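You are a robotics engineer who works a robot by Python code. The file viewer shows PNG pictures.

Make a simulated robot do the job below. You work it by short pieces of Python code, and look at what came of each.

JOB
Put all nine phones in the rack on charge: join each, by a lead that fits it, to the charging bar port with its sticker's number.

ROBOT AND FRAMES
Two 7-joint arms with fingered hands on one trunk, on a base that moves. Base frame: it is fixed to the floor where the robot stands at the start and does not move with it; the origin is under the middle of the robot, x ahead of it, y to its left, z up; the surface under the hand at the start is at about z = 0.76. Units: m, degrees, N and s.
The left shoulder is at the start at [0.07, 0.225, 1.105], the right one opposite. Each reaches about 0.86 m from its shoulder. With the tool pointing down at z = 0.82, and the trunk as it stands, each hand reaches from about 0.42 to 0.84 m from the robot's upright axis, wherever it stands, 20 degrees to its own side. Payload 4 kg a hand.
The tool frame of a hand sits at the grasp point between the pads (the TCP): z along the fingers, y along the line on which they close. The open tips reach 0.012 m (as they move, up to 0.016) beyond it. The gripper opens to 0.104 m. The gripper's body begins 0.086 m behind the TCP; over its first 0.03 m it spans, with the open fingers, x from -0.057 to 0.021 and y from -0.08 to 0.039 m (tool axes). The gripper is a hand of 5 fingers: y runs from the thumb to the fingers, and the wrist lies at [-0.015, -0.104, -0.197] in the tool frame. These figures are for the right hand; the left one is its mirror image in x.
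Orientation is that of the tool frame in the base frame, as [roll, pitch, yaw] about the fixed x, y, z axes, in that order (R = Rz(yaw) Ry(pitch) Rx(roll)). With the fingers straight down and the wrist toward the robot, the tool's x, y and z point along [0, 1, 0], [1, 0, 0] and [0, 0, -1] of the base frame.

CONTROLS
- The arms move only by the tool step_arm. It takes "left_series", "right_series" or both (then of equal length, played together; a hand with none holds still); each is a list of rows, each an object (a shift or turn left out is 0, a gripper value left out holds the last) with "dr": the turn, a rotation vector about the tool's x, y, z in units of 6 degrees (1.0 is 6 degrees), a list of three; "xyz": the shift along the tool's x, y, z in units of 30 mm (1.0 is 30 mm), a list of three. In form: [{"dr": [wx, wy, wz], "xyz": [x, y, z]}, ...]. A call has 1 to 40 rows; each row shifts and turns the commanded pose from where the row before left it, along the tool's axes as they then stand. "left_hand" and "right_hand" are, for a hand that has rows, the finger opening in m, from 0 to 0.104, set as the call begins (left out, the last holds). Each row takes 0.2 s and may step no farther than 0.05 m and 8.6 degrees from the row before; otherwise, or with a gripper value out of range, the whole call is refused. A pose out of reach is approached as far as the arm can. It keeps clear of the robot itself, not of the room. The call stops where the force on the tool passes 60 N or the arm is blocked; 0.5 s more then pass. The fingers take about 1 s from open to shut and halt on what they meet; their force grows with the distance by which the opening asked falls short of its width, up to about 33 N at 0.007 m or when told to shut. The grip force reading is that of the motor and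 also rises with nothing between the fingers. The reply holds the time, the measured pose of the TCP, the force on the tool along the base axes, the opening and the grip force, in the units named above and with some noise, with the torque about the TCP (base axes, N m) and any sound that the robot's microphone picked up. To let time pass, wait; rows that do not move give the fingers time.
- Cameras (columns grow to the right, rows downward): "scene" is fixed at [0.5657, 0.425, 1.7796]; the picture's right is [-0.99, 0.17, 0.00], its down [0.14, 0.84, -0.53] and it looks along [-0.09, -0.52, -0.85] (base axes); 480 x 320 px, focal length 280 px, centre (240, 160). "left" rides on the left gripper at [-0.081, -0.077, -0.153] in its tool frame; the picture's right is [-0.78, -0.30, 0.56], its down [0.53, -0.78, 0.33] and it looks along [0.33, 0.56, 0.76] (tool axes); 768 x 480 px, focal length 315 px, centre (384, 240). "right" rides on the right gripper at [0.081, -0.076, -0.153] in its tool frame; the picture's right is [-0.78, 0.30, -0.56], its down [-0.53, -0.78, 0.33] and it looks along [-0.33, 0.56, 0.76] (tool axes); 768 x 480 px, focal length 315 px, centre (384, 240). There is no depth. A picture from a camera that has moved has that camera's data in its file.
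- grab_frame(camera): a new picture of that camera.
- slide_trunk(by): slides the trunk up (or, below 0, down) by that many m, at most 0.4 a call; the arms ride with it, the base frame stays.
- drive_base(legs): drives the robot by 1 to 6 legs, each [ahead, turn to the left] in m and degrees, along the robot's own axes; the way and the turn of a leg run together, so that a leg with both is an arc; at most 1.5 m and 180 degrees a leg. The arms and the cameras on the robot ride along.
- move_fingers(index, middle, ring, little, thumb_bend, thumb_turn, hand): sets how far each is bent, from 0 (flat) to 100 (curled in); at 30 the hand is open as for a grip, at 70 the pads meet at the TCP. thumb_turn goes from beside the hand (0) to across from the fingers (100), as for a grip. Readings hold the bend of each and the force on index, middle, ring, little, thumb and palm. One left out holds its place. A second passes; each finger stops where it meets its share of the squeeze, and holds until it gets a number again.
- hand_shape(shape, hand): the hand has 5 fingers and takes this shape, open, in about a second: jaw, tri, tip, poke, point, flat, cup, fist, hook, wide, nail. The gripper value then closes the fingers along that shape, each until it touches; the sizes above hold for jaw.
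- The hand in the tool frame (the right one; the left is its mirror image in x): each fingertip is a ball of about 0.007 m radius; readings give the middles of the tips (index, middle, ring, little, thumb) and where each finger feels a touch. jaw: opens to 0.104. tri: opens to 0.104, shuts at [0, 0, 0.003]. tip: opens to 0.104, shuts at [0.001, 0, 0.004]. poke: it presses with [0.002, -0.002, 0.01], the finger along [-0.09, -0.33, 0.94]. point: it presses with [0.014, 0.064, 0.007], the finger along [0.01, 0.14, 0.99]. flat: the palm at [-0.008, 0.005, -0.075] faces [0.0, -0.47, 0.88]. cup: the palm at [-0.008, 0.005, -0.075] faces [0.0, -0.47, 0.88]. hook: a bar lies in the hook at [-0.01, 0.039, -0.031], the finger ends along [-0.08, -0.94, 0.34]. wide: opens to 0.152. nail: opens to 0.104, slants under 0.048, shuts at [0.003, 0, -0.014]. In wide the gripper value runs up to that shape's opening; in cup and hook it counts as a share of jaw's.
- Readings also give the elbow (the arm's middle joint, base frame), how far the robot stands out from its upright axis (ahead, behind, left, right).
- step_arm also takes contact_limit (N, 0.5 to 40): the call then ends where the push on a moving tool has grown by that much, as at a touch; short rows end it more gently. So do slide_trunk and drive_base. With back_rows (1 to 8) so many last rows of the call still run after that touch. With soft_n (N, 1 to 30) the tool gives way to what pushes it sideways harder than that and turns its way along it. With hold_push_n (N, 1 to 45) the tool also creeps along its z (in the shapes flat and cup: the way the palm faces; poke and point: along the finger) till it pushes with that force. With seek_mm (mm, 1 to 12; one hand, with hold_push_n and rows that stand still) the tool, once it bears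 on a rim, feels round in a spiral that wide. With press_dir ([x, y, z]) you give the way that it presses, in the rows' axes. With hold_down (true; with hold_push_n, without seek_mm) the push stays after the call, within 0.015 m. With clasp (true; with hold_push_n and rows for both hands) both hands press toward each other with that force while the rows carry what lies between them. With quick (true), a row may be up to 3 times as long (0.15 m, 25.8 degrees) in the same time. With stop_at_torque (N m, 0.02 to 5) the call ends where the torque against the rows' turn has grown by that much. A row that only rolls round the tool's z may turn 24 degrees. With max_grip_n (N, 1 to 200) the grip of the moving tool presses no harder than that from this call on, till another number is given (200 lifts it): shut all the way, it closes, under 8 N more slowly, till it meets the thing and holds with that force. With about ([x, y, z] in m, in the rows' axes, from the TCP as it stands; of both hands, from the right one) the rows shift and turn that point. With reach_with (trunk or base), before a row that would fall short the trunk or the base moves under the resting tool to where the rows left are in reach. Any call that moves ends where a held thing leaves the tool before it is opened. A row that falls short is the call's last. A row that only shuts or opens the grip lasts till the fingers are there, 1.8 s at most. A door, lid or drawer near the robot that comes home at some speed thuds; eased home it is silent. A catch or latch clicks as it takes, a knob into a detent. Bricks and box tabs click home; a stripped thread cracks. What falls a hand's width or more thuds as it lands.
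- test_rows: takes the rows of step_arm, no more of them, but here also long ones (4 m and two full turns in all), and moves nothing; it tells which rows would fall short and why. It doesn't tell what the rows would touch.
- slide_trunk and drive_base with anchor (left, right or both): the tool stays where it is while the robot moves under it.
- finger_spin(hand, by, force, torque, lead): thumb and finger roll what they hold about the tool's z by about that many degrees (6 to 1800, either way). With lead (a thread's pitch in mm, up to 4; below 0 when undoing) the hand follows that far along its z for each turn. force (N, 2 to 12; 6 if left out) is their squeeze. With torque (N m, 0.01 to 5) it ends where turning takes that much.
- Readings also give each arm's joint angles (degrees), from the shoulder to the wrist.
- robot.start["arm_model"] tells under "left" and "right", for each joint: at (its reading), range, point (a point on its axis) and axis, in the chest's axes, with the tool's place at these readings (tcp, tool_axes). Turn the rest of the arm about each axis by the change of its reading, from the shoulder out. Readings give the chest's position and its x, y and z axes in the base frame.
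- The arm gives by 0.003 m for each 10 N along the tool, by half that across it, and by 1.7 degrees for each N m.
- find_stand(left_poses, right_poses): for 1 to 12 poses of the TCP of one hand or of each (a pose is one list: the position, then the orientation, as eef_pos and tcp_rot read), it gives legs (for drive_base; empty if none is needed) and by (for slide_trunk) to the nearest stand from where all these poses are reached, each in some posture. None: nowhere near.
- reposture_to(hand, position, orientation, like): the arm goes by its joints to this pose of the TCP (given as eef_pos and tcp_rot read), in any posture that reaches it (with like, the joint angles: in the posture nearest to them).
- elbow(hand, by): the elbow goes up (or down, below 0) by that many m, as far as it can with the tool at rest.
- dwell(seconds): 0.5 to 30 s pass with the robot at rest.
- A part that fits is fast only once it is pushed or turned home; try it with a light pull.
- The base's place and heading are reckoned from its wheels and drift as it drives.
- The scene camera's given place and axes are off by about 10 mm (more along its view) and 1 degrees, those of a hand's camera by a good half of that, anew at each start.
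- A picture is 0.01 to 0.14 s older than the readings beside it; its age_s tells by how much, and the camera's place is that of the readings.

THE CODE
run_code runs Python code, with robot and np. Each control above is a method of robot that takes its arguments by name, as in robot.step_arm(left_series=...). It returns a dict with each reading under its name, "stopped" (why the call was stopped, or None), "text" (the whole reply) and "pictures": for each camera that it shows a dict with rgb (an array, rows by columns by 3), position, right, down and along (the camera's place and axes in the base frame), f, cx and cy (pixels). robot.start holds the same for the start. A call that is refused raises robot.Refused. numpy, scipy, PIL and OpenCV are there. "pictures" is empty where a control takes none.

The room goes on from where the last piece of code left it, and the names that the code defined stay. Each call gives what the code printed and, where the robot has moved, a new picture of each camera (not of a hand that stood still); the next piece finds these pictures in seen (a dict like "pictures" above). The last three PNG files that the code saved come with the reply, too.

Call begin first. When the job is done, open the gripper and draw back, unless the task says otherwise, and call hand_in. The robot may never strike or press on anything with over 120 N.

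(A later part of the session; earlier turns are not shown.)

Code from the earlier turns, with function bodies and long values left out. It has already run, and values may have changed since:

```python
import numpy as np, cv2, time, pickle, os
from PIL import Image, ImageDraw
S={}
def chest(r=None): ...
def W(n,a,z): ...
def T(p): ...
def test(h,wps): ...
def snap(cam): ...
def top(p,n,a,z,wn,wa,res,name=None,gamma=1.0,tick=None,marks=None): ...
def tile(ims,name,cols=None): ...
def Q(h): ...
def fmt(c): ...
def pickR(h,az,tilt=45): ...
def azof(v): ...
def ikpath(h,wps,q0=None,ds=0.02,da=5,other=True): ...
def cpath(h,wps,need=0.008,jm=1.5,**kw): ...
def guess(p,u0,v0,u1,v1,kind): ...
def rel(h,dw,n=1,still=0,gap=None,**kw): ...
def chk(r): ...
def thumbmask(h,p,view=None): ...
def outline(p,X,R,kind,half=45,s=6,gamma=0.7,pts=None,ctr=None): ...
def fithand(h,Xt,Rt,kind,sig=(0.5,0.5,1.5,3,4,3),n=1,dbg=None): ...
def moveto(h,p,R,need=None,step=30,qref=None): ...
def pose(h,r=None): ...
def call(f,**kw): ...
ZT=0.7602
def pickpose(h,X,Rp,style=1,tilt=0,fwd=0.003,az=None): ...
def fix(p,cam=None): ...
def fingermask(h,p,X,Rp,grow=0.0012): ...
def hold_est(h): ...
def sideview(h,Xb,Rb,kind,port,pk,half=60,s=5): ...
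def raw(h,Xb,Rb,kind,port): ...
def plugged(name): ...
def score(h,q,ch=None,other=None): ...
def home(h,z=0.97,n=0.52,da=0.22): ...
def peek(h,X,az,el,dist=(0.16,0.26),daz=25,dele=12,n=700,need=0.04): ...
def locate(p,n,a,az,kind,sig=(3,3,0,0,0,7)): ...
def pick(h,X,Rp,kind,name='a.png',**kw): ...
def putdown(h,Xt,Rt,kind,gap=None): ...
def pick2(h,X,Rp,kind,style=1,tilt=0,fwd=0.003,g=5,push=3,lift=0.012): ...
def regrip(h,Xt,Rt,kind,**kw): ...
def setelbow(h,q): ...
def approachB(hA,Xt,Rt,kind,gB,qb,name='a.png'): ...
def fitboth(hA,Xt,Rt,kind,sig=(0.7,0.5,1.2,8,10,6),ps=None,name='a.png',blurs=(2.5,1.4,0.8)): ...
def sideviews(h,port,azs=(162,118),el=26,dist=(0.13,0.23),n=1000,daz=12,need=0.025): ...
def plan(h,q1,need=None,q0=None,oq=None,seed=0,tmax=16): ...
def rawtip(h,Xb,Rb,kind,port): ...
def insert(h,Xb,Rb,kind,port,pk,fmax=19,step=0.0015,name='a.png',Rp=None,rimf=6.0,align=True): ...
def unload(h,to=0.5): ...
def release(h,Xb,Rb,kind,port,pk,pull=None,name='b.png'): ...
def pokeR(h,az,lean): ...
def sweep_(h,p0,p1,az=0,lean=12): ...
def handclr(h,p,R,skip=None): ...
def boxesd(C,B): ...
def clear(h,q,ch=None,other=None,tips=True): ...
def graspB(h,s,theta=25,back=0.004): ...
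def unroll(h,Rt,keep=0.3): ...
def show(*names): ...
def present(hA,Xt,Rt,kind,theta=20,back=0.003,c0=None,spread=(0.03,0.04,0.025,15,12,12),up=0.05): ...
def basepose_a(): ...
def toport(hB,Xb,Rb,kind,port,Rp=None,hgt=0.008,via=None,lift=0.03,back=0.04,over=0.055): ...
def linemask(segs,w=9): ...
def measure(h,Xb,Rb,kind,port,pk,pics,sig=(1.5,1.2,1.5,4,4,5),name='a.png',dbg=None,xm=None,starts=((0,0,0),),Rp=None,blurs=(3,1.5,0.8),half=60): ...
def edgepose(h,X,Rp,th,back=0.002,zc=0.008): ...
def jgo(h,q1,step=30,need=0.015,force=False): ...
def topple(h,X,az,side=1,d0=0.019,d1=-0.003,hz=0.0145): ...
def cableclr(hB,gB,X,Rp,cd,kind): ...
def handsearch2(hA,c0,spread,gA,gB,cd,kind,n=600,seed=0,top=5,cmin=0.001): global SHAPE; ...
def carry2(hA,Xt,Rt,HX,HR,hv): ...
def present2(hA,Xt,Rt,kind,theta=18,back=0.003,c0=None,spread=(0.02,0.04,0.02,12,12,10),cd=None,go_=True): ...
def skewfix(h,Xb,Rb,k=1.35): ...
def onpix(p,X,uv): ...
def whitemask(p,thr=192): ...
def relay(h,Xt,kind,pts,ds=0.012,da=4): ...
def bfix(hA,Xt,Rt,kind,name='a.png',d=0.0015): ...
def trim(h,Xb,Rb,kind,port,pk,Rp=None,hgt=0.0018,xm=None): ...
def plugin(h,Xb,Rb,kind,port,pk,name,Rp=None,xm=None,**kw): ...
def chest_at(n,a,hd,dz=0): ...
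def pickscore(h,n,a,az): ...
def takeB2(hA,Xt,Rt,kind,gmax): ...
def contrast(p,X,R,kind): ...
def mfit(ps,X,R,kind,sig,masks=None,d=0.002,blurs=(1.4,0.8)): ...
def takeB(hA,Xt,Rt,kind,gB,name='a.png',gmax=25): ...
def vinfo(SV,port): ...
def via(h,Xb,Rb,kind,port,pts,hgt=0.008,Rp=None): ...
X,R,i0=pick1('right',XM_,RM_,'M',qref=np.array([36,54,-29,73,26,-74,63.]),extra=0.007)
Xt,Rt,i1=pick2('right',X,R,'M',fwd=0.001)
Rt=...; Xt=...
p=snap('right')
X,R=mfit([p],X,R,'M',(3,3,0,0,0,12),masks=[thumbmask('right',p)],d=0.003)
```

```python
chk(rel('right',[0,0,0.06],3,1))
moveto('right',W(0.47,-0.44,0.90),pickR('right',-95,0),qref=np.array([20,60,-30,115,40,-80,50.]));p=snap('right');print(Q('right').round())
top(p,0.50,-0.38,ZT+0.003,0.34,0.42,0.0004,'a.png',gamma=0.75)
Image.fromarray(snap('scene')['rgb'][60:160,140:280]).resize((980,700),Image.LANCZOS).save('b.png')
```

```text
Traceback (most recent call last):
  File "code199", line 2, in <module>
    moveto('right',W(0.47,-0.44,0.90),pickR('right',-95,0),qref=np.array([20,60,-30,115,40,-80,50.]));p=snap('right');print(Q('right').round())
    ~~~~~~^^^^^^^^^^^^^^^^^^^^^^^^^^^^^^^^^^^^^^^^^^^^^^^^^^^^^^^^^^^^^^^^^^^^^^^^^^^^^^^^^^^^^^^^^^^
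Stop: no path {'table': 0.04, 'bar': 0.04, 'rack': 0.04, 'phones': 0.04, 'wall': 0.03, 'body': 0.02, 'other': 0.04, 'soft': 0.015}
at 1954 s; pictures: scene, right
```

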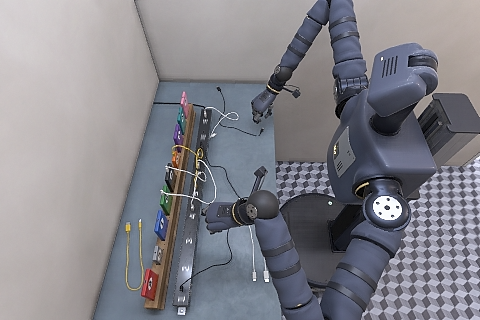

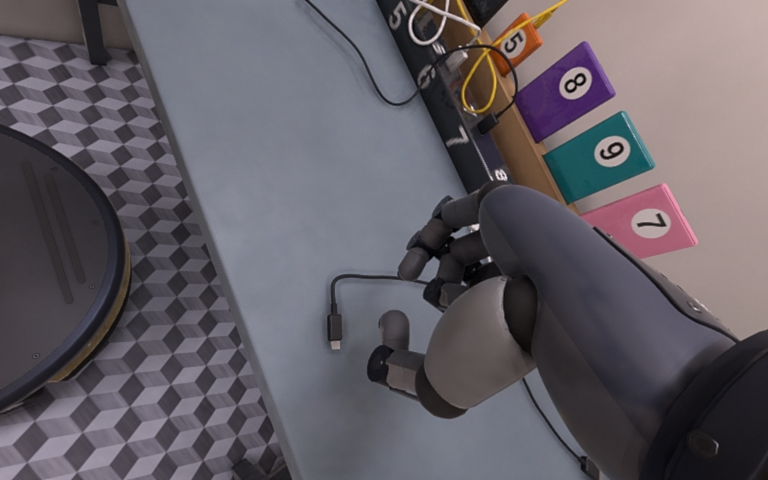

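```python
p=snap('right');X,R=guess(p,334,327,336,346,'M');X,R=mfit([p],X,R,'M',(3,3,0,0,0,8));print(T(X),azof(R[:,0]))
G,Rg=pickpose('right',X,R);wps=[(G+[0,0,0.05],Rg),(G+[0,0,0.022],Rg)];qs,m=ikpath('right',wps);print(fmt(m),qs[-1].round())
chk(cpath('right',wps,still=2));p=snap('right');X,R=mfit([p],X,R,'M',(2,2,0,0,0,5),masks=[thumbmask('right',p)]);i0=outline(p,X,R,'M',45,5)
Xt,Rt,i1=pick2('right',X,R,'M',fwd=0.001);tile([i0,i1],'b.png')
if Xt[2]<-0.008:
    relay('right',Xt,'M',[(0.39,-0.20,0.014,-112),(0.42,-0.10,0.014,-115),(0.43,-0.03,0.014,-115)],ds=0.008);print(Q('right').round())
    Image.fromarray(snap('scene')['rgb'][70:200,160:290]).resize((910,910),Image.LANCZOS).save('a.png')
```

```text
mfit [5.7, 5.7, 7.6, 5.7, 5.8] [-0.   1.5] contrast -0.56
[ 0.3913 -0.2764  0.7632] -111.11058340515625
{'table': 0.04, 'bar': 0.186, 'rack': 0.253, 'phones': 0.284, 'wall': 0.024, 'body': 0.145, 'other': 0.386, 'reach': -1.0, 'jm': 1.0} [-65.  96.  26. 143.  19. -68. 102.]
Traceback (most recent call last):
  File "code200", line 3, in <module>
    chk(cpath('right',wps,still=2));p=snap('right');X,R=mfit([p],X,R,'M',(2,2,0,0,0,5),masks=[thumbmask('right',p)]);i0=outline(p,X,R,'M',45,5)
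        ~~~~~^^^^^^^^^^^^^^^^^^^^^
RuntimeError: {'table': 0.04, 'bar': 0.186, 'rack': 0.253, 'phones': 0.284, 'wall': 0.024, 'body': 0.145, 'other': 0.386, 'reach': -1.0, 'jm': 1.0} right hand would fall short: row 5, 6, 7, 8 (row 5: joint 4 at its end (1 is at the shoulder); short by 0.002 m and 4.0 degrees; the last pose is in reach with the trunk moved by 0.05 m; with reach_with the robot looks for a place from which the rows are in reach)
right fingertips at the last pose,
at 1954 s; pictures: scene
```

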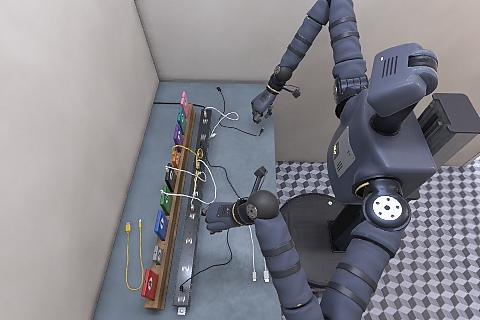

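```python
r=chk(call(robot.slide_trunk,by=0.10));print(T(chest()[0]),T(pose('right')[0]),T(pose('right',S)[0]))
G,Rg=pickpose('right',X,R);wps=[(G+[0,0,0.05],Rg),(G+[0,0,0.022],Rg)];qs,m=ikpath('right',wps);print(fmt(m),qs[-1].round(),test('right',wps)[:60])
chk(cpath('right',wps,still=2));p=snap('right');X,R=mfit([p],X,R,'M',(2,2,0,0,0,5),masks=[thumbmask('right',p)]);i0=outline(p,X,R,'M',45,5)
Xt,Rt,i1=pick2('right',X,R,'M',fwd=0.001);tile([i0,i1],'b.png')
if Xt[2]<-0.008:
    relay('right',Xt,'M',[(0.40,-0.20,0.014,-112),(0.42,-0.10,0.014,-112),(0.43,-0.03,0.014,-112)],ds=0.008);print(Q('right').round())
    Image.fromarray(snap('scene')['rgb'][70:200,160:290]).resize((910,910),Image.LANCZOS).save('a.png')
```

```text
[0.0404 0.0442 1.2078] [ 0.3951 -0.2724  0.9363] [ 0.3951 -0.2724  0.9368]
{'table': 0.043, 'bar': 0.196, 'rack': 0.266, 'phones': 0.298, 'wall': 0.022, 'body': 0.144, 'other': 0.43, 'jm': 4.943} [-22.  61. -21. 131.   3. -68.  78.] every row is in reach
right fingertips at the last pose, as 
  mfit [4.6, 4.6, 4.8, 4.6, 4.6] [-0.2 -0. ] contrast -0.66
  tips [[0.0024, 0.0159, -0.0136], [0.0023, -0.0176, -0.0147]] touch [[0.0053, 0.0127, -0.0075]] ff [0.8, 0.0, 0.0, 0.0, 0.1, 0.1] grip 0.1 gap 0.0188 h [5.9 6.9] F [ 0.2 -0.2  0.2] stopped in row 8 (right hand): the force on the tool changed by as much as was asked; the commanded pose now lies on the row's line, as far along as the tool got
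  tips [[0.0029, 0.0172, -0.0141], [0.0039, -0.0168, -0.0147]] touch [[0.0057, 0.0124, -0.007], [0.0026, -0.0183, -0.0064]] ff [2.8, 0.0, 0.1, 0.1, 0.4, 0.0] grip 0.1 gap 0.0198 h [6.  6.4] F [-0.5 -0.6  2.5] 
  tips [[0.0033, 0.0098, -0.0145], [0.003, -0.0132, -0.0168]] touch [[0.0035, 0.0092, -0.0098], [0.0038, -0.0053, -0.0148]] ff [3.5, 0.0, 0.0, 0.0, 1.9, 0.0] grip 5.0 gap 0.01 h [6.3 8.4] F [ 0.8 -0.3  2.7] 
  tips [[0.0028, 0.0096, -0.0132], [0.0035, -0.0123, -0.0157]] touch [[0.0019, 0.0037, -0.0111], [0.0016, -0.0069, -0.0123]] ff [4.3, 0.0, 0.1, 0.0, 4.1, 0.1] grip 4.9 gap 0.0066 h [16.5 18.9] F [ 0.  -0.3 -0. ] 
fit2 M x 0.7(0.2) y -0.3(0.2) z -0.6(0.4) R 0.7(2.4) P -4.2(1.4) Y -1.8(0.9) rms 5.3 
  in hand [ 0.0039 -0.0017 -0.0107]
  relay {'table': 0.03, 'bar': 0.156, 'rack': 0.227, 'phones': 0.259, 'wall': 0.084, 'body': 0.034, 'other': 0.264, 'jm': 14.285} [  5.  16. -50. 117. -22. -96.  70.]
  tips [[0.0042, 0.0085, -0.0132], [0.0035, -0.0123, -0.0157]] touch [[0.0022, 0.0042, -0.0081], [-0.0011, -0.0069, -0.0073]] ff [3.9, 0.0, 0.0, 0.0, 3.6, 0.0] grip 4.9 gap 0.0056 h [16.8 19.3] F [-0.2  0.   0.3] 
[  5.  16. -50. 117. -21. -97.  70.]
at 1973 s; pictures: scene, right, left, b.png, a.png
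```

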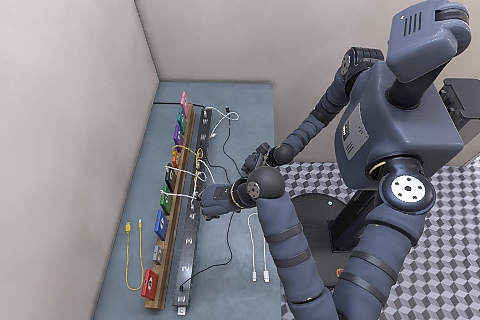

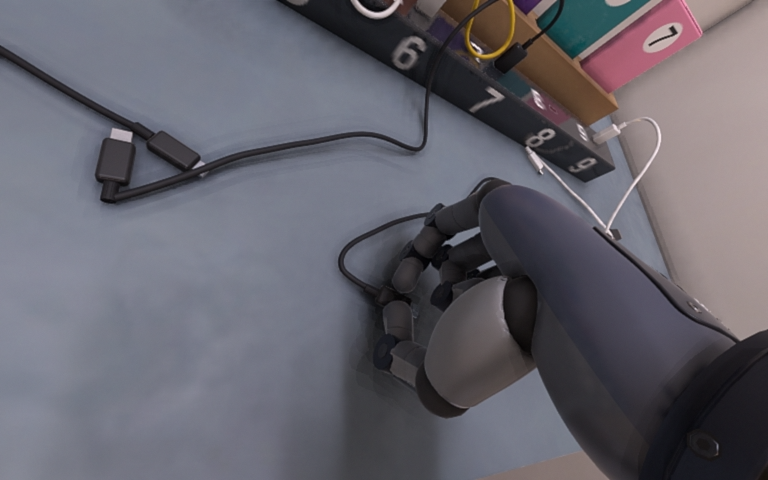

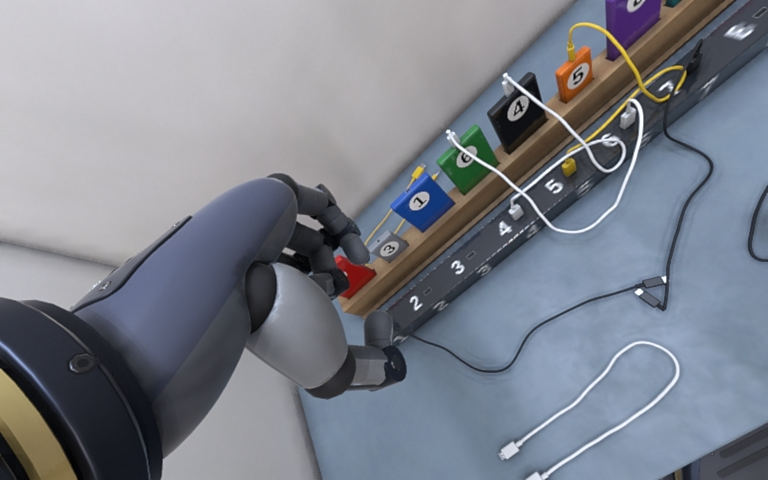

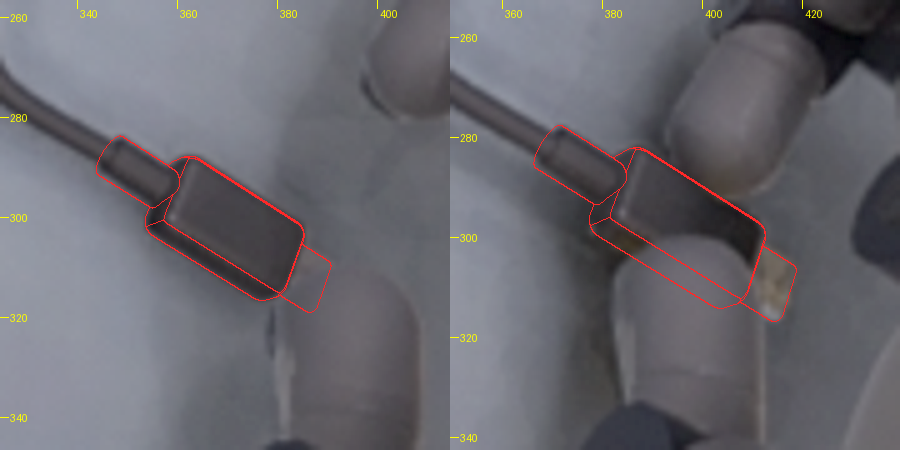

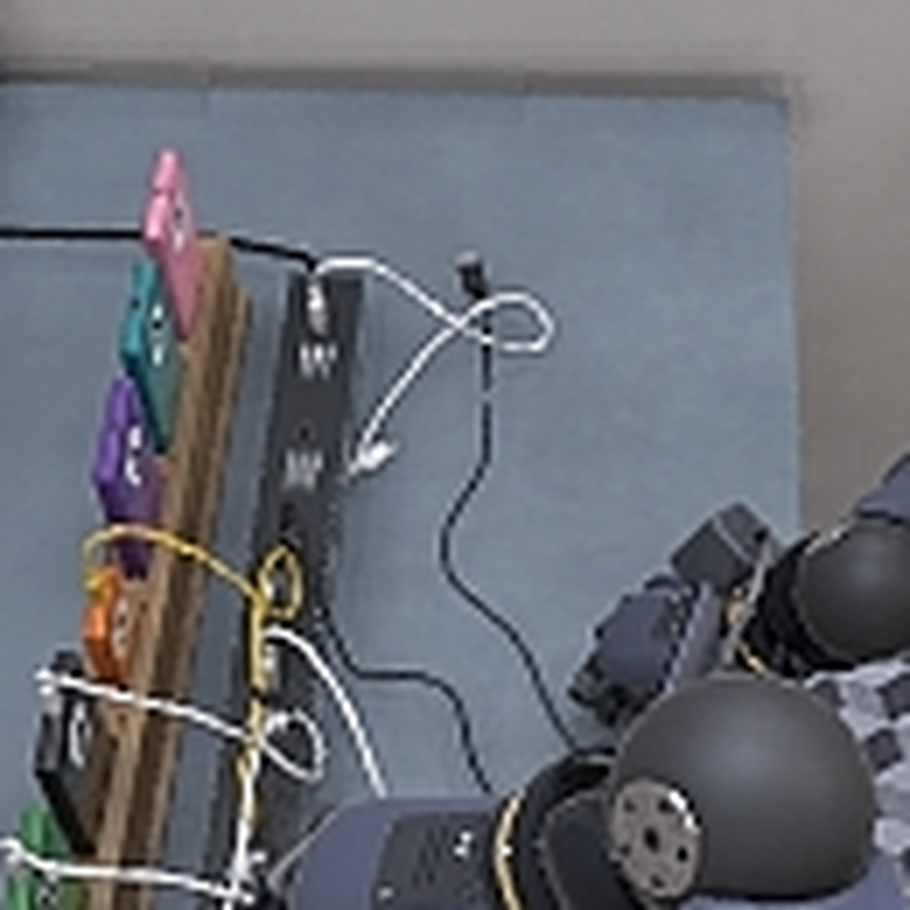

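```python
import inspect
import glob,os
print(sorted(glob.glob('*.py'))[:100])
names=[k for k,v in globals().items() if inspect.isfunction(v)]
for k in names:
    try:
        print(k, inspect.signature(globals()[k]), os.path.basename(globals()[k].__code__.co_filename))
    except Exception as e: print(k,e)
```

```text
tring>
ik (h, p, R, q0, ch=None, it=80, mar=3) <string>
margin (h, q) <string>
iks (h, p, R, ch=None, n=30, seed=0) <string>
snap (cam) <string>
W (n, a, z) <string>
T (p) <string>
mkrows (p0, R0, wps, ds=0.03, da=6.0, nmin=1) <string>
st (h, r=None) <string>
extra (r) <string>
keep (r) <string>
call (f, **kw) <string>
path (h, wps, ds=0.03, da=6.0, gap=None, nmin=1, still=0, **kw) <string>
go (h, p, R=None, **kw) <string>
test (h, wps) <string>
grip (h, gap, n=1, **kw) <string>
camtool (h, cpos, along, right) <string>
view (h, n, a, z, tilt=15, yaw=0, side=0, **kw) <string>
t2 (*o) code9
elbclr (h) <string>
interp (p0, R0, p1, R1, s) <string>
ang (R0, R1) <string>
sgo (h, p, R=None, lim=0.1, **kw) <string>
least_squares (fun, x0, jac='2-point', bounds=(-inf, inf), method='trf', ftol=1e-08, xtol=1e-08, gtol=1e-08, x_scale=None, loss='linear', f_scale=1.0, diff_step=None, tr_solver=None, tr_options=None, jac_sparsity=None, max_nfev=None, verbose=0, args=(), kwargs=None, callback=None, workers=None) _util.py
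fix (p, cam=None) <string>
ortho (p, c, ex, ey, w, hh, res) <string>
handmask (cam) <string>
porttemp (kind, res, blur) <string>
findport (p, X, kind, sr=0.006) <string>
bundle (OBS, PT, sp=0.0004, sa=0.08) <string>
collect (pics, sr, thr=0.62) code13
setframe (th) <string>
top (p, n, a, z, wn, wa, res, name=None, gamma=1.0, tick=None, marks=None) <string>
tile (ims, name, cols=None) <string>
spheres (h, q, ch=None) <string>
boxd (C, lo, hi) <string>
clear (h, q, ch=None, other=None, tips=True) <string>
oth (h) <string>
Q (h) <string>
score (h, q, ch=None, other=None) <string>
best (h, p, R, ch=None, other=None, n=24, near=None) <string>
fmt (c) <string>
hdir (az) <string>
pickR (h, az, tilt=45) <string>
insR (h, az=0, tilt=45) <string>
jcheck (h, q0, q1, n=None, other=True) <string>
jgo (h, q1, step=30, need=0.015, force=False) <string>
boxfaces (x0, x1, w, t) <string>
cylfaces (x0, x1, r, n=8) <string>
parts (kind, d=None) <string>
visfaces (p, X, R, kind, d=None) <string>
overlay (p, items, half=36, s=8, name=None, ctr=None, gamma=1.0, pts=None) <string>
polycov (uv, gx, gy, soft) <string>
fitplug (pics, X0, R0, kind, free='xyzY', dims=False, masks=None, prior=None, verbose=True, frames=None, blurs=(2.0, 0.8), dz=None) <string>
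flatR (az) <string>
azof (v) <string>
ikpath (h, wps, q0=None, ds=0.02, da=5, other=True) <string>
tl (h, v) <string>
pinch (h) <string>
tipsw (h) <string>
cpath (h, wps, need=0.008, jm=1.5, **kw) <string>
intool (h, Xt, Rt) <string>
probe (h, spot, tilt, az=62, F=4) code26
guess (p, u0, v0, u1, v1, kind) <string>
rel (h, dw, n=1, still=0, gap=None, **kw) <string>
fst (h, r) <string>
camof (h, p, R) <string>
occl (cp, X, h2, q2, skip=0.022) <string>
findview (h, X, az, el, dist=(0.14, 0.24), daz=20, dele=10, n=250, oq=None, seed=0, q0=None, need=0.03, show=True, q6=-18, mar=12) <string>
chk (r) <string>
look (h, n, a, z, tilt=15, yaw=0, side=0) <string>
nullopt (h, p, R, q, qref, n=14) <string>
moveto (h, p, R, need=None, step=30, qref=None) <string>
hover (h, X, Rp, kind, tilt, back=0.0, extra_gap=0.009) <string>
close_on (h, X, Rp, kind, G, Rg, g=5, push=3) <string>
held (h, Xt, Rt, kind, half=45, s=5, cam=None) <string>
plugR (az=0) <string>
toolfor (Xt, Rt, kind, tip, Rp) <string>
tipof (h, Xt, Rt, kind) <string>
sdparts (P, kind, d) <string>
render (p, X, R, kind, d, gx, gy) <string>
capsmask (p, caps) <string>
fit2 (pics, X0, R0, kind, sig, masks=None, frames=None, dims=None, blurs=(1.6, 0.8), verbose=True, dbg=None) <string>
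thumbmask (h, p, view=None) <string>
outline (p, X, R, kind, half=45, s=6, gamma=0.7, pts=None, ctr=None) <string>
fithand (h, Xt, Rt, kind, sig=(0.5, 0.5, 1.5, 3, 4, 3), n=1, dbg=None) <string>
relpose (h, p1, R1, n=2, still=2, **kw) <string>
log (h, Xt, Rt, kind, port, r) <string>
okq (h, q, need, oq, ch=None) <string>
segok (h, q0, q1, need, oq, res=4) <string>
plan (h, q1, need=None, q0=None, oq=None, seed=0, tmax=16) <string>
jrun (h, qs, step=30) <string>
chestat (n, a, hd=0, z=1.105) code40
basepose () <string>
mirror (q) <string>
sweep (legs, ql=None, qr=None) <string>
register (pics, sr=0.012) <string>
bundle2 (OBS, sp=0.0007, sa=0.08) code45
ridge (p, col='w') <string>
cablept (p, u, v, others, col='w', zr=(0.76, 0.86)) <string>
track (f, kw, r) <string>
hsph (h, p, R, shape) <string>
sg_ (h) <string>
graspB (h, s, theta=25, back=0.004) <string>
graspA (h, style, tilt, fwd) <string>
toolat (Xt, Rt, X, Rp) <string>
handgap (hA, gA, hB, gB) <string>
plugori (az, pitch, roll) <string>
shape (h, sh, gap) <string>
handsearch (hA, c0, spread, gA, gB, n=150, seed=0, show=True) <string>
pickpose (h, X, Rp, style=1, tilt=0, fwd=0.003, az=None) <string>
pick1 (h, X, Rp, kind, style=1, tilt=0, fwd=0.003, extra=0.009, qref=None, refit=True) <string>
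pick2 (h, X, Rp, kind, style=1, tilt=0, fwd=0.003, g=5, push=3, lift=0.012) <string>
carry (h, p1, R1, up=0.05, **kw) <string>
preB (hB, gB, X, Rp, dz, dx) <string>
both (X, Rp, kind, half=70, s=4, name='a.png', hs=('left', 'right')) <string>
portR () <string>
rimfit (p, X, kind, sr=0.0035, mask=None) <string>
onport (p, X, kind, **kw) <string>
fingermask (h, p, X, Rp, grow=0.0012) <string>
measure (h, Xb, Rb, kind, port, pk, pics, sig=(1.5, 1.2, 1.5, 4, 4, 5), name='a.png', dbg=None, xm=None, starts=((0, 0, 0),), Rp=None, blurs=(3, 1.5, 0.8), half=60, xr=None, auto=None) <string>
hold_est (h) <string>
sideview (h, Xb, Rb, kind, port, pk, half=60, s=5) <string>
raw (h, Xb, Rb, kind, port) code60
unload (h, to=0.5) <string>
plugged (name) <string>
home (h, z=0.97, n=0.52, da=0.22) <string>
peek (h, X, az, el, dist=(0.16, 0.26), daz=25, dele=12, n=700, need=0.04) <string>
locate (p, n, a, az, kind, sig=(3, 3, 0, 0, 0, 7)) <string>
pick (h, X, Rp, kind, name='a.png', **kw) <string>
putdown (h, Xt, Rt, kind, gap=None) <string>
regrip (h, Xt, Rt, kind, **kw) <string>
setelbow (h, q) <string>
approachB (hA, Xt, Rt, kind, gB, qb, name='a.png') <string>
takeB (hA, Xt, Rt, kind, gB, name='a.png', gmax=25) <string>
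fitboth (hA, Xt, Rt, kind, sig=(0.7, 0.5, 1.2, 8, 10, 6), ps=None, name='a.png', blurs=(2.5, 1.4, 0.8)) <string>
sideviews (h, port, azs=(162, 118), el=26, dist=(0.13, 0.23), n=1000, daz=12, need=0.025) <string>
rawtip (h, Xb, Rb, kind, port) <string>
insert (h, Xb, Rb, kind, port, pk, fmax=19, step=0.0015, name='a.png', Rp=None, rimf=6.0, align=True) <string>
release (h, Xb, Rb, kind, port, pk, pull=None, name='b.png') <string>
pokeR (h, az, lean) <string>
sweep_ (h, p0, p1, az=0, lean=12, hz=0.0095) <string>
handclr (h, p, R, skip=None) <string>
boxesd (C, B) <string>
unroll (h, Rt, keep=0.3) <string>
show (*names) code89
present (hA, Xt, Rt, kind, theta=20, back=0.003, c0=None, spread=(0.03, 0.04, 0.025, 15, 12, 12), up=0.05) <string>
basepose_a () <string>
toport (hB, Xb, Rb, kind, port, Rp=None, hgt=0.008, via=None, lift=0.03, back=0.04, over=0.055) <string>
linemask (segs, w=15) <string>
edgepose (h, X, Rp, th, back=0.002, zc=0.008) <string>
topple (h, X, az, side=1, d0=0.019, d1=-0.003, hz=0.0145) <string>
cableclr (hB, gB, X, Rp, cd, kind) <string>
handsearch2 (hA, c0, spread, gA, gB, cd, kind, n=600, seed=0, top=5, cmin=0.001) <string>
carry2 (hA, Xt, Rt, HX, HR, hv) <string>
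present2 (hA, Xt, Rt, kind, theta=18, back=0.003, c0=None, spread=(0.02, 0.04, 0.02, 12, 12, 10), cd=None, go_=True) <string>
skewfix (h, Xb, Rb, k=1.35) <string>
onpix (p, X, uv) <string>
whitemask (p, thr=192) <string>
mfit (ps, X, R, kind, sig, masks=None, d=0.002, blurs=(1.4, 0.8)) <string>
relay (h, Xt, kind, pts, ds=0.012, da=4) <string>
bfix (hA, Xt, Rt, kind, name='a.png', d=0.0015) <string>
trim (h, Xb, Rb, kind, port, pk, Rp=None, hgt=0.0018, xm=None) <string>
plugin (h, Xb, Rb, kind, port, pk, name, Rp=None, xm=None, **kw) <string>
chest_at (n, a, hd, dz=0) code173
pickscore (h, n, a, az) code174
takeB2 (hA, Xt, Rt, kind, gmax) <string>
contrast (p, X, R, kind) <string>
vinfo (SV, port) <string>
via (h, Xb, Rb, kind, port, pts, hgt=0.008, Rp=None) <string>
at 1973 s; pictures: none, as the robot has not moved
```

```python
fs=glob.glob('**/lib*.py',recursive=True); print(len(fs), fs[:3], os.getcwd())
import re
def src(name):
    out=None
    for f in sorted(fs,key=lambda s:int(re.findall(r'(\d+)',os.path.basename(s))[0])):
        t=open(f).read()
        m=re.search(r'^def '+name+r'\(.*?(?=^\S|\Z)',t[0:],flags=re.S|re.M)
        # find def block
        i=t.find('def '+name+'(')
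        while i>0 and t[i-1]!='\n':
            i=t.find('def '+name+'(',i+1)
        if i>=0:
            lines=t[i:].split('\n'); blk=[lines[0]]
            for l in lines[1:]:
                if l and not l[0].isspace(): break
                blk.append(l)
            out=(f,'\n'.join(blk))
    return out
for nm in ['relay','putdown','pick','pick1','pick2','pickpose','present2','takeB','approachB','via','toport','sideviews','measure','plugin','trim','insert','release','home']:
    s=src(nm); print('#',s[0] if s else None); print(s[1] if s else nm)
```

```text
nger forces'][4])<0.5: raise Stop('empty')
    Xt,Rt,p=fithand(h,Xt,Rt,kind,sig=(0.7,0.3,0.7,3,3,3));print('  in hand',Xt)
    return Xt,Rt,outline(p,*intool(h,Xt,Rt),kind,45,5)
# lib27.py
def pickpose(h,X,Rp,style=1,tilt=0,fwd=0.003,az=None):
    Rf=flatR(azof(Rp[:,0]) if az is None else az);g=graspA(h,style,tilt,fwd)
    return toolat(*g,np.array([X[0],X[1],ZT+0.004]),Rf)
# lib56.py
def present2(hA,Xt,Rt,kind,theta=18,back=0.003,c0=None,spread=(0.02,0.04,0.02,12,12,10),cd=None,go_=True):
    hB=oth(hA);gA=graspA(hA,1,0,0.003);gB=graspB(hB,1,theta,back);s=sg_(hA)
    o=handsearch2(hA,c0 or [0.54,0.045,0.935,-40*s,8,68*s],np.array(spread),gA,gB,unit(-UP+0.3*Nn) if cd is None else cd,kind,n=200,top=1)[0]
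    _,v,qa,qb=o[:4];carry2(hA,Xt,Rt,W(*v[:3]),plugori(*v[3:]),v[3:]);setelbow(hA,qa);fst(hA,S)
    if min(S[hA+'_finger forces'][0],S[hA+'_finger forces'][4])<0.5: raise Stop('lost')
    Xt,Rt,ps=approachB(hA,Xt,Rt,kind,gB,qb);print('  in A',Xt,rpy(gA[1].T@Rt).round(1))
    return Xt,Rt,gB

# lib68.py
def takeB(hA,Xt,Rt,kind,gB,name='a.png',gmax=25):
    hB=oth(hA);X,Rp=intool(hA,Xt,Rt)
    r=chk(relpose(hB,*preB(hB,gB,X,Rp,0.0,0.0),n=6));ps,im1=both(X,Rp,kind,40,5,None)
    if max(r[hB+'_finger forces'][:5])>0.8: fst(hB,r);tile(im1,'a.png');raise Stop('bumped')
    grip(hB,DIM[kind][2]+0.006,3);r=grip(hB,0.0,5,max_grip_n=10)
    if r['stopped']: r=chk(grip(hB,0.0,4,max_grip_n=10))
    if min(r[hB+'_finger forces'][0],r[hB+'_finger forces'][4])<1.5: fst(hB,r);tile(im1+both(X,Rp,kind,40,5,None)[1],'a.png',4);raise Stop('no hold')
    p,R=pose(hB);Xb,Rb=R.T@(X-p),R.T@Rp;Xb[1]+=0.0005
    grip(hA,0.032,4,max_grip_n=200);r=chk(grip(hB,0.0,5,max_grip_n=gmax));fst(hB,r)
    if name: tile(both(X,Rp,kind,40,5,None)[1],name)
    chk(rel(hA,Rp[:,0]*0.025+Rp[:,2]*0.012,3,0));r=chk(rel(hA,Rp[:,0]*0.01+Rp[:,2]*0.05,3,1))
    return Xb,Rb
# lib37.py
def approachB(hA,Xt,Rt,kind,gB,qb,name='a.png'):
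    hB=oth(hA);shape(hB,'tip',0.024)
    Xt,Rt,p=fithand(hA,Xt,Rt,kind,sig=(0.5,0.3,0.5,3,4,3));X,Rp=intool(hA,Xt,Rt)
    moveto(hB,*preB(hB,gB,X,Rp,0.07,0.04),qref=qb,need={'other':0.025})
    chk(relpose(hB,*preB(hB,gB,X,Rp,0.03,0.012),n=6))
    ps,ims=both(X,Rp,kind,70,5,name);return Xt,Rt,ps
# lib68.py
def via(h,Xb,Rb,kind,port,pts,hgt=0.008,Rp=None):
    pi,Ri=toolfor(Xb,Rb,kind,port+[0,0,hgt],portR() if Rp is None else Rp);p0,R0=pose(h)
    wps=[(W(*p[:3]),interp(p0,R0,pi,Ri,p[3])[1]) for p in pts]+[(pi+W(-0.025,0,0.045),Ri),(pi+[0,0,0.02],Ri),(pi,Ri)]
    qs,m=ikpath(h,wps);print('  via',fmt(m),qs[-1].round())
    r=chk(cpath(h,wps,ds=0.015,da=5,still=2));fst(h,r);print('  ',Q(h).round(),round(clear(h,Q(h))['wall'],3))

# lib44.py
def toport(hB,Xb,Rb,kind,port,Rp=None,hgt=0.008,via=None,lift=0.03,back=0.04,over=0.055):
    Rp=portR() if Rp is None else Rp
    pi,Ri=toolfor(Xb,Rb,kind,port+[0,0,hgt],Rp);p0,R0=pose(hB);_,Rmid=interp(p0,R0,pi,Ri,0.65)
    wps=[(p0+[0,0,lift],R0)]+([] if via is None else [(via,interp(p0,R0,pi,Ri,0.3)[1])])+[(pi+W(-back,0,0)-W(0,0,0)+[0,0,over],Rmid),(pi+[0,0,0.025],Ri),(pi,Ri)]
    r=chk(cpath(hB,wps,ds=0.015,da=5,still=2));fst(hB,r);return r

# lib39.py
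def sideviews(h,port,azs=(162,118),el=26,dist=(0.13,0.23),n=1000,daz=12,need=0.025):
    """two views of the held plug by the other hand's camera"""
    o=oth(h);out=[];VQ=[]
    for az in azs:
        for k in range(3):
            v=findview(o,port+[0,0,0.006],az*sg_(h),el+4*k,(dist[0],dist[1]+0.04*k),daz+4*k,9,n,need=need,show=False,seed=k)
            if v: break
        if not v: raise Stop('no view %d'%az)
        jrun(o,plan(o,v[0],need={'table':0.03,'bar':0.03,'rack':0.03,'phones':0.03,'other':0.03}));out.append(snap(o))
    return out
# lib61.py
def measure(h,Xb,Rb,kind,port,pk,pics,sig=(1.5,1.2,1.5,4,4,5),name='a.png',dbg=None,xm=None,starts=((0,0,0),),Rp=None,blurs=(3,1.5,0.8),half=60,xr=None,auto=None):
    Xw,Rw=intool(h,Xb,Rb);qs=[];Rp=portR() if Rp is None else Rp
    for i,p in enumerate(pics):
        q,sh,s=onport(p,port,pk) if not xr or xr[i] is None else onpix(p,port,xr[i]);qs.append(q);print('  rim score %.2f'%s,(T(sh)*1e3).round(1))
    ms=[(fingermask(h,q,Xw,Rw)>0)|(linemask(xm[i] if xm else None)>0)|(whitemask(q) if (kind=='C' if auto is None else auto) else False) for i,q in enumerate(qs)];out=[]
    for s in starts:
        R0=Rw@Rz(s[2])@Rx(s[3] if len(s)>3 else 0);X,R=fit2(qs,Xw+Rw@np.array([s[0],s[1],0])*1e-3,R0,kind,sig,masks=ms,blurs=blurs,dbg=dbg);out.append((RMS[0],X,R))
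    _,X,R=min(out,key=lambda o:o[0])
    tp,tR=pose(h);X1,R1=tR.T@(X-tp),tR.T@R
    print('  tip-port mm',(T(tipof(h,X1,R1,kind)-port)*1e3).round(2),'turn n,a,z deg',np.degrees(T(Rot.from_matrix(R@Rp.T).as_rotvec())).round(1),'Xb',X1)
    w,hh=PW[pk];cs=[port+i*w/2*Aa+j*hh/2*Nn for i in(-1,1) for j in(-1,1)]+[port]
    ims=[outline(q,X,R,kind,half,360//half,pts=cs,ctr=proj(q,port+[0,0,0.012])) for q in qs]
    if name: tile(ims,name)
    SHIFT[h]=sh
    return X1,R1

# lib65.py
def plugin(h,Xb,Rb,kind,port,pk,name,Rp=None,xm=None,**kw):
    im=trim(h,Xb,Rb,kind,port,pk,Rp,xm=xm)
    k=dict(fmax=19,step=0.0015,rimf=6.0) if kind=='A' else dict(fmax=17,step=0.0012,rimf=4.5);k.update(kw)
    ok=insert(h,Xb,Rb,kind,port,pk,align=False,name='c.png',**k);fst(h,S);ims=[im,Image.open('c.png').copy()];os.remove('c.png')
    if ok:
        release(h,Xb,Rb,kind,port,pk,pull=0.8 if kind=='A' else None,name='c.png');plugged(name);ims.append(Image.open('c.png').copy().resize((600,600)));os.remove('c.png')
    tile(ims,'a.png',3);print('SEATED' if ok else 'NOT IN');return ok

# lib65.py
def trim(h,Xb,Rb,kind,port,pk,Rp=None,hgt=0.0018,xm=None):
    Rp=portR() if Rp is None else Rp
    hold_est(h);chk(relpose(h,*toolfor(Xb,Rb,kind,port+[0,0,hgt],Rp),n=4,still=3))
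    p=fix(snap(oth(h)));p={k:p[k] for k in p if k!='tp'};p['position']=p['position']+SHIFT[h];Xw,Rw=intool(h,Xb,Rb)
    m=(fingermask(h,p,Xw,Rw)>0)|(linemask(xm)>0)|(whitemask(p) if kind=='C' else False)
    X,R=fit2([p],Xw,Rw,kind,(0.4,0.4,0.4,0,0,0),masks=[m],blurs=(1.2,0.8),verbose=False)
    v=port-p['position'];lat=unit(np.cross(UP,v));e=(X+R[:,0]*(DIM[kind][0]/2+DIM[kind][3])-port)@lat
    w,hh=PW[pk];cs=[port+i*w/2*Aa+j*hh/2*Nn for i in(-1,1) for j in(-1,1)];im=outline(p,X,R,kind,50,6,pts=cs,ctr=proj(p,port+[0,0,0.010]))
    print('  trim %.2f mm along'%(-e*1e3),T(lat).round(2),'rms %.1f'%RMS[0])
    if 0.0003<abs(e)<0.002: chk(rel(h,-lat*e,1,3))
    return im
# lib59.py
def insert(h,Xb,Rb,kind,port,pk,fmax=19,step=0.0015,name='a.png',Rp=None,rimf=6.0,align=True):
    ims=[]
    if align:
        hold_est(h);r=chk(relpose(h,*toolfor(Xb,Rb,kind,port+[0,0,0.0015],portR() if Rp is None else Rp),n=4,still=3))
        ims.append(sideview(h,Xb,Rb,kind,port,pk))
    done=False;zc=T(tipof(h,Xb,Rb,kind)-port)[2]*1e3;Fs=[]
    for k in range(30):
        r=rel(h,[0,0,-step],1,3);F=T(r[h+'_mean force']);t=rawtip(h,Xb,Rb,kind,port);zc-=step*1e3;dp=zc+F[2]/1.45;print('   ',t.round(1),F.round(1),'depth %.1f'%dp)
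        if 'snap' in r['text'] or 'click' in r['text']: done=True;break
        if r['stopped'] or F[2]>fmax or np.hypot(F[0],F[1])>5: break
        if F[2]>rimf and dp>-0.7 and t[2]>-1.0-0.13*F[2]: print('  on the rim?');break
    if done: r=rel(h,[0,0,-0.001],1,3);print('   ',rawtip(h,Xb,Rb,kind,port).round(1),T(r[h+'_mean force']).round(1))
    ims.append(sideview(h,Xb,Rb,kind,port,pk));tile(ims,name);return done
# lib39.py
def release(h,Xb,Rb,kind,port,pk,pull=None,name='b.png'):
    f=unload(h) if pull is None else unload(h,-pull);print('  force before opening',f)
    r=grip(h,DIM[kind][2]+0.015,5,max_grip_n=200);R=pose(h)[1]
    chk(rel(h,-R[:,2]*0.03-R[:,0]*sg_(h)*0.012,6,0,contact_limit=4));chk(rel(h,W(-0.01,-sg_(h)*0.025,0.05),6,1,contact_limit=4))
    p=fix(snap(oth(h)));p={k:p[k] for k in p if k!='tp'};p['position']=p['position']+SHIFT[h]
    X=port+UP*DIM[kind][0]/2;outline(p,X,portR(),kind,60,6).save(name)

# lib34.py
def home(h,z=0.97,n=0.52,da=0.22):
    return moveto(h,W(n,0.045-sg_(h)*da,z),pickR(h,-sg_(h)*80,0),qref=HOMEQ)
at 1973 s; pictures: none, as the robot has not moved
```

```python
for nm in ['relay','putdown','pick','pick1','pick2','hover','close_on','sweep_','topple','look','top','guess','mfit','peek','locate','carry','handclr','plugged','pickscore']:
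    s=src(nm); print(s[1] if s else '# no '+nm)
ps=snap('scene'); 
Image.fromarray(ps['rgb']).resize((1440,960),Image.LANCZOS).save('a.png')
pr=snap('right');Image.fromarray(pr['rgb']).save('b.png')
pl=snap('left');Image.fromarray(pl['rgb']).save('c.png')
```

```text
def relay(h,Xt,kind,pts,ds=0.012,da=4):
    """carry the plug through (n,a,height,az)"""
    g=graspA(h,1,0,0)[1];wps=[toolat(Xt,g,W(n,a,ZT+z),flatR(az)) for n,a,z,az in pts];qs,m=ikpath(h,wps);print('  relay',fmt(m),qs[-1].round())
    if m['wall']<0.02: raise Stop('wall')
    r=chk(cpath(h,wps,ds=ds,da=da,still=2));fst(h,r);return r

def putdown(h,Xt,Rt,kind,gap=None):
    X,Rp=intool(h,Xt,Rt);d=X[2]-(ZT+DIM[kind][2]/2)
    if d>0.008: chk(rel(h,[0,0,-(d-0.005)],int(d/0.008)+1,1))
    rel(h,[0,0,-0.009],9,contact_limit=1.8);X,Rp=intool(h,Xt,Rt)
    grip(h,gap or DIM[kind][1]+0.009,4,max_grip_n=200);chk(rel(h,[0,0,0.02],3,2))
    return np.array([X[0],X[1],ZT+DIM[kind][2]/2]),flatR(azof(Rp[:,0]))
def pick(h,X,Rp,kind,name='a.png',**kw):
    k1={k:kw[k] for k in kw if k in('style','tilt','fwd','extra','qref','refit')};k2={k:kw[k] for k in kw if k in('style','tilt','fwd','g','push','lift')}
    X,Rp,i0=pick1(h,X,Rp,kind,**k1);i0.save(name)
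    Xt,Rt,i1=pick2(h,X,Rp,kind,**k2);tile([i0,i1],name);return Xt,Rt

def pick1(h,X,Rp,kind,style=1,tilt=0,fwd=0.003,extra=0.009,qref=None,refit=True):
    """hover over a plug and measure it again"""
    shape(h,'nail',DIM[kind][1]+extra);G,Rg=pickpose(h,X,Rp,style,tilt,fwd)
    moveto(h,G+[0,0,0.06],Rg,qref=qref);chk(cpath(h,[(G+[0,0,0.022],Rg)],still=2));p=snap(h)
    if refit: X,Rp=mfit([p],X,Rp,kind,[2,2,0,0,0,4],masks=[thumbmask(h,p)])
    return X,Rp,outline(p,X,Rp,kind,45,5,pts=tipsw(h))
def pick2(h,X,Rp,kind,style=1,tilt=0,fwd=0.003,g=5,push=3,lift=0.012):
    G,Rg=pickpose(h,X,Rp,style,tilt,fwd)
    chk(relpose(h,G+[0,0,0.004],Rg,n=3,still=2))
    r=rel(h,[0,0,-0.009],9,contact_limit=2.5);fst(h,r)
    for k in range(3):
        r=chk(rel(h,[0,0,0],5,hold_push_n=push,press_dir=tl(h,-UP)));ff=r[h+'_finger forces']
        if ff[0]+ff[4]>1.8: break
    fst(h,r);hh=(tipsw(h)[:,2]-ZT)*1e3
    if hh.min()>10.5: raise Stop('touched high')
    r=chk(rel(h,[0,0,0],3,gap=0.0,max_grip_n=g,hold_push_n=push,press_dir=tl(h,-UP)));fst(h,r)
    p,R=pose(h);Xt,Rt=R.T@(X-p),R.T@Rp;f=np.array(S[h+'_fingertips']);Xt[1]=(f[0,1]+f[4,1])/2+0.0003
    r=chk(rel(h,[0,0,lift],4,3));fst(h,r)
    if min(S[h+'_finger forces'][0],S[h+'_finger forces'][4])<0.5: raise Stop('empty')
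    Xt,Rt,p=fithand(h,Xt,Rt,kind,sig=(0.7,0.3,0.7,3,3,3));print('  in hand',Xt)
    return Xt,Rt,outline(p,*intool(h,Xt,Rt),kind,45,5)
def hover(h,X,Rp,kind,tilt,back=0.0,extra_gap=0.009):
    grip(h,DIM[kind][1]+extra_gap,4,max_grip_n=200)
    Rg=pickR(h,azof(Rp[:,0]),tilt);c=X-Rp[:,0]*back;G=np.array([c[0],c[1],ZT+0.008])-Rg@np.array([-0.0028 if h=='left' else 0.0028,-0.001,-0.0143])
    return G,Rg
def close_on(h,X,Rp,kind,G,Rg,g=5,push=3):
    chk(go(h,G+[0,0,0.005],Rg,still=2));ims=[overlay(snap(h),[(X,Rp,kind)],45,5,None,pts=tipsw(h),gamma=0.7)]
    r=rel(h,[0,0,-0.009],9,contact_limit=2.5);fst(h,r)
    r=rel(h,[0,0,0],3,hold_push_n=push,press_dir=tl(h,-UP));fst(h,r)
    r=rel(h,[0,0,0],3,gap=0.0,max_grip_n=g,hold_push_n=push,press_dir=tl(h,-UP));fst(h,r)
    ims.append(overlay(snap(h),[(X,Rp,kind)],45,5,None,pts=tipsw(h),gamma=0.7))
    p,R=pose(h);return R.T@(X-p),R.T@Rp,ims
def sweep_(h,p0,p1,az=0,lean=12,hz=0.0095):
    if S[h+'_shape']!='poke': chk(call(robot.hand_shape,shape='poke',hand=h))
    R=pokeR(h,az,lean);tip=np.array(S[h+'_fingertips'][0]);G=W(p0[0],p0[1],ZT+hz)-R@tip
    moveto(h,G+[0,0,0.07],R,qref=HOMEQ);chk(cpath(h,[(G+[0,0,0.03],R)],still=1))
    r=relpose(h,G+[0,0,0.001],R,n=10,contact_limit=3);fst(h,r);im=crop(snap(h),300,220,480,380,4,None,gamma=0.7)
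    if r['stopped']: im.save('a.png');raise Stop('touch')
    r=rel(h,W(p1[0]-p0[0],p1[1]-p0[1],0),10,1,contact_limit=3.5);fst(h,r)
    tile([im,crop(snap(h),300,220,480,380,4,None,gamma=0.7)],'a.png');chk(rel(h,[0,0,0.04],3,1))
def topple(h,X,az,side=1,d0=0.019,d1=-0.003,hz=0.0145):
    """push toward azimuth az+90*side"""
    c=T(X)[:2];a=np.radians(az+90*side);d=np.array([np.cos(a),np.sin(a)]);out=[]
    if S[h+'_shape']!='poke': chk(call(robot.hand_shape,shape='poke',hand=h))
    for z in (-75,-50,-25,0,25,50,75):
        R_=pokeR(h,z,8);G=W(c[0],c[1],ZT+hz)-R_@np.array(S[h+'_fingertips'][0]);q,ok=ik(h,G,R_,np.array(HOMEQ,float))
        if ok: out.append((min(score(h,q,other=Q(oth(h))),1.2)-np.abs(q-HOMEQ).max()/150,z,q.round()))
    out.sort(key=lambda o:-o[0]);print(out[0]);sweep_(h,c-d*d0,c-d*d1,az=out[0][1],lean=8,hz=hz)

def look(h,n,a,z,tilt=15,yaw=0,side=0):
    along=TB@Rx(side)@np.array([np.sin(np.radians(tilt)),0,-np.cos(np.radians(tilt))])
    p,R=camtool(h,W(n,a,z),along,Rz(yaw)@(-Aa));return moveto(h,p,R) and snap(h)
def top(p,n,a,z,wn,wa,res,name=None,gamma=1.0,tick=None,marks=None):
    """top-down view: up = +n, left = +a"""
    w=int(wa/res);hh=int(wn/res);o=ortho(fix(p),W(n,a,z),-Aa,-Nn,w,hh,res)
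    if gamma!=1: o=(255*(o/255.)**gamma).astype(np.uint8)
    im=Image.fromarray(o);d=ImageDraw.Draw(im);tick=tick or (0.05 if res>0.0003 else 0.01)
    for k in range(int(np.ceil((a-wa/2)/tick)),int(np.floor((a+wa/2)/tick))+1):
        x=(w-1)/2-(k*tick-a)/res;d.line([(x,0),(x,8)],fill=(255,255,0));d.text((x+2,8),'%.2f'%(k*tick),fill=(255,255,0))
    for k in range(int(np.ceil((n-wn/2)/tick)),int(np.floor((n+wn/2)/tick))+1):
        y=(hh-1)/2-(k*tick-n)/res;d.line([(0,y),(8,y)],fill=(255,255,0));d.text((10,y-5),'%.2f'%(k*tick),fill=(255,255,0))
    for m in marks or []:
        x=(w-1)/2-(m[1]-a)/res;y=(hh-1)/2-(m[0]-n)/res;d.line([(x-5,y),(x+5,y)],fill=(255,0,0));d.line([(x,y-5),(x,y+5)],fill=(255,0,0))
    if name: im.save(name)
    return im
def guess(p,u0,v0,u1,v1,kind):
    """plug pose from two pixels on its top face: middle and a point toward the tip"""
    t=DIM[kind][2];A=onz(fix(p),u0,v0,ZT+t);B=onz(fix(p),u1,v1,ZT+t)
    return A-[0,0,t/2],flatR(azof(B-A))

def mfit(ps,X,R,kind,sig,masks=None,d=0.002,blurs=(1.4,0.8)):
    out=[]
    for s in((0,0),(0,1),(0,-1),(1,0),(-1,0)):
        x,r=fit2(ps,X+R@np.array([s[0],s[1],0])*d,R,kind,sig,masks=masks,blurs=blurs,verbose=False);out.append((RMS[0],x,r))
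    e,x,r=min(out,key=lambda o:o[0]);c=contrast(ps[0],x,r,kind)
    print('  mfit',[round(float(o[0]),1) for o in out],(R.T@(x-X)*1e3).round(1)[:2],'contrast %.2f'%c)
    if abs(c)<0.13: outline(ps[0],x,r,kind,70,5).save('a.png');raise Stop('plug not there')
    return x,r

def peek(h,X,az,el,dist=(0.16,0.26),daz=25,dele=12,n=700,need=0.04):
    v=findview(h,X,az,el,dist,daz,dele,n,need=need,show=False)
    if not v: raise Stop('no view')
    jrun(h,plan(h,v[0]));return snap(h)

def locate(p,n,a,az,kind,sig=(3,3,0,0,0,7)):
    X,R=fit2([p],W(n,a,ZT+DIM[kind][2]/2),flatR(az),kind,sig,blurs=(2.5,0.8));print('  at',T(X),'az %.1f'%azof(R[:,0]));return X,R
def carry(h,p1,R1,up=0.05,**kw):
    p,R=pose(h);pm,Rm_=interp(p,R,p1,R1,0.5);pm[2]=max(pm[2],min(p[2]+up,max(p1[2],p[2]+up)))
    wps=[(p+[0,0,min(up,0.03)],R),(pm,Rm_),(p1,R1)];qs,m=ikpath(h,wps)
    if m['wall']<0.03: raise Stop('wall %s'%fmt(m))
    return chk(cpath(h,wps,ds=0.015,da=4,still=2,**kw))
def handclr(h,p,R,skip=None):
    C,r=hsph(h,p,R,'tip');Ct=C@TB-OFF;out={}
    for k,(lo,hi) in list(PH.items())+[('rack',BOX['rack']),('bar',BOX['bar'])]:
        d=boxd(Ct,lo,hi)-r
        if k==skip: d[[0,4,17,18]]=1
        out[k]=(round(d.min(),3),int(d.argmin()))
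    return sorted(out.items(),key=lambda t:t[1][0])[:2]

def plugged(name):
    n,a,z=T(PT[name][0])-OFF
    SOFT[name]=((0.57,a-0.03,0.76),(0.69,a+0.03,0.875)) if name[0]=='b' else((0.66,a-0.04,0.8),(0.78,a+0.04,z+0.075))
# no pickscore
at 1973 s; pictures: a.png, b.png, c.png
```

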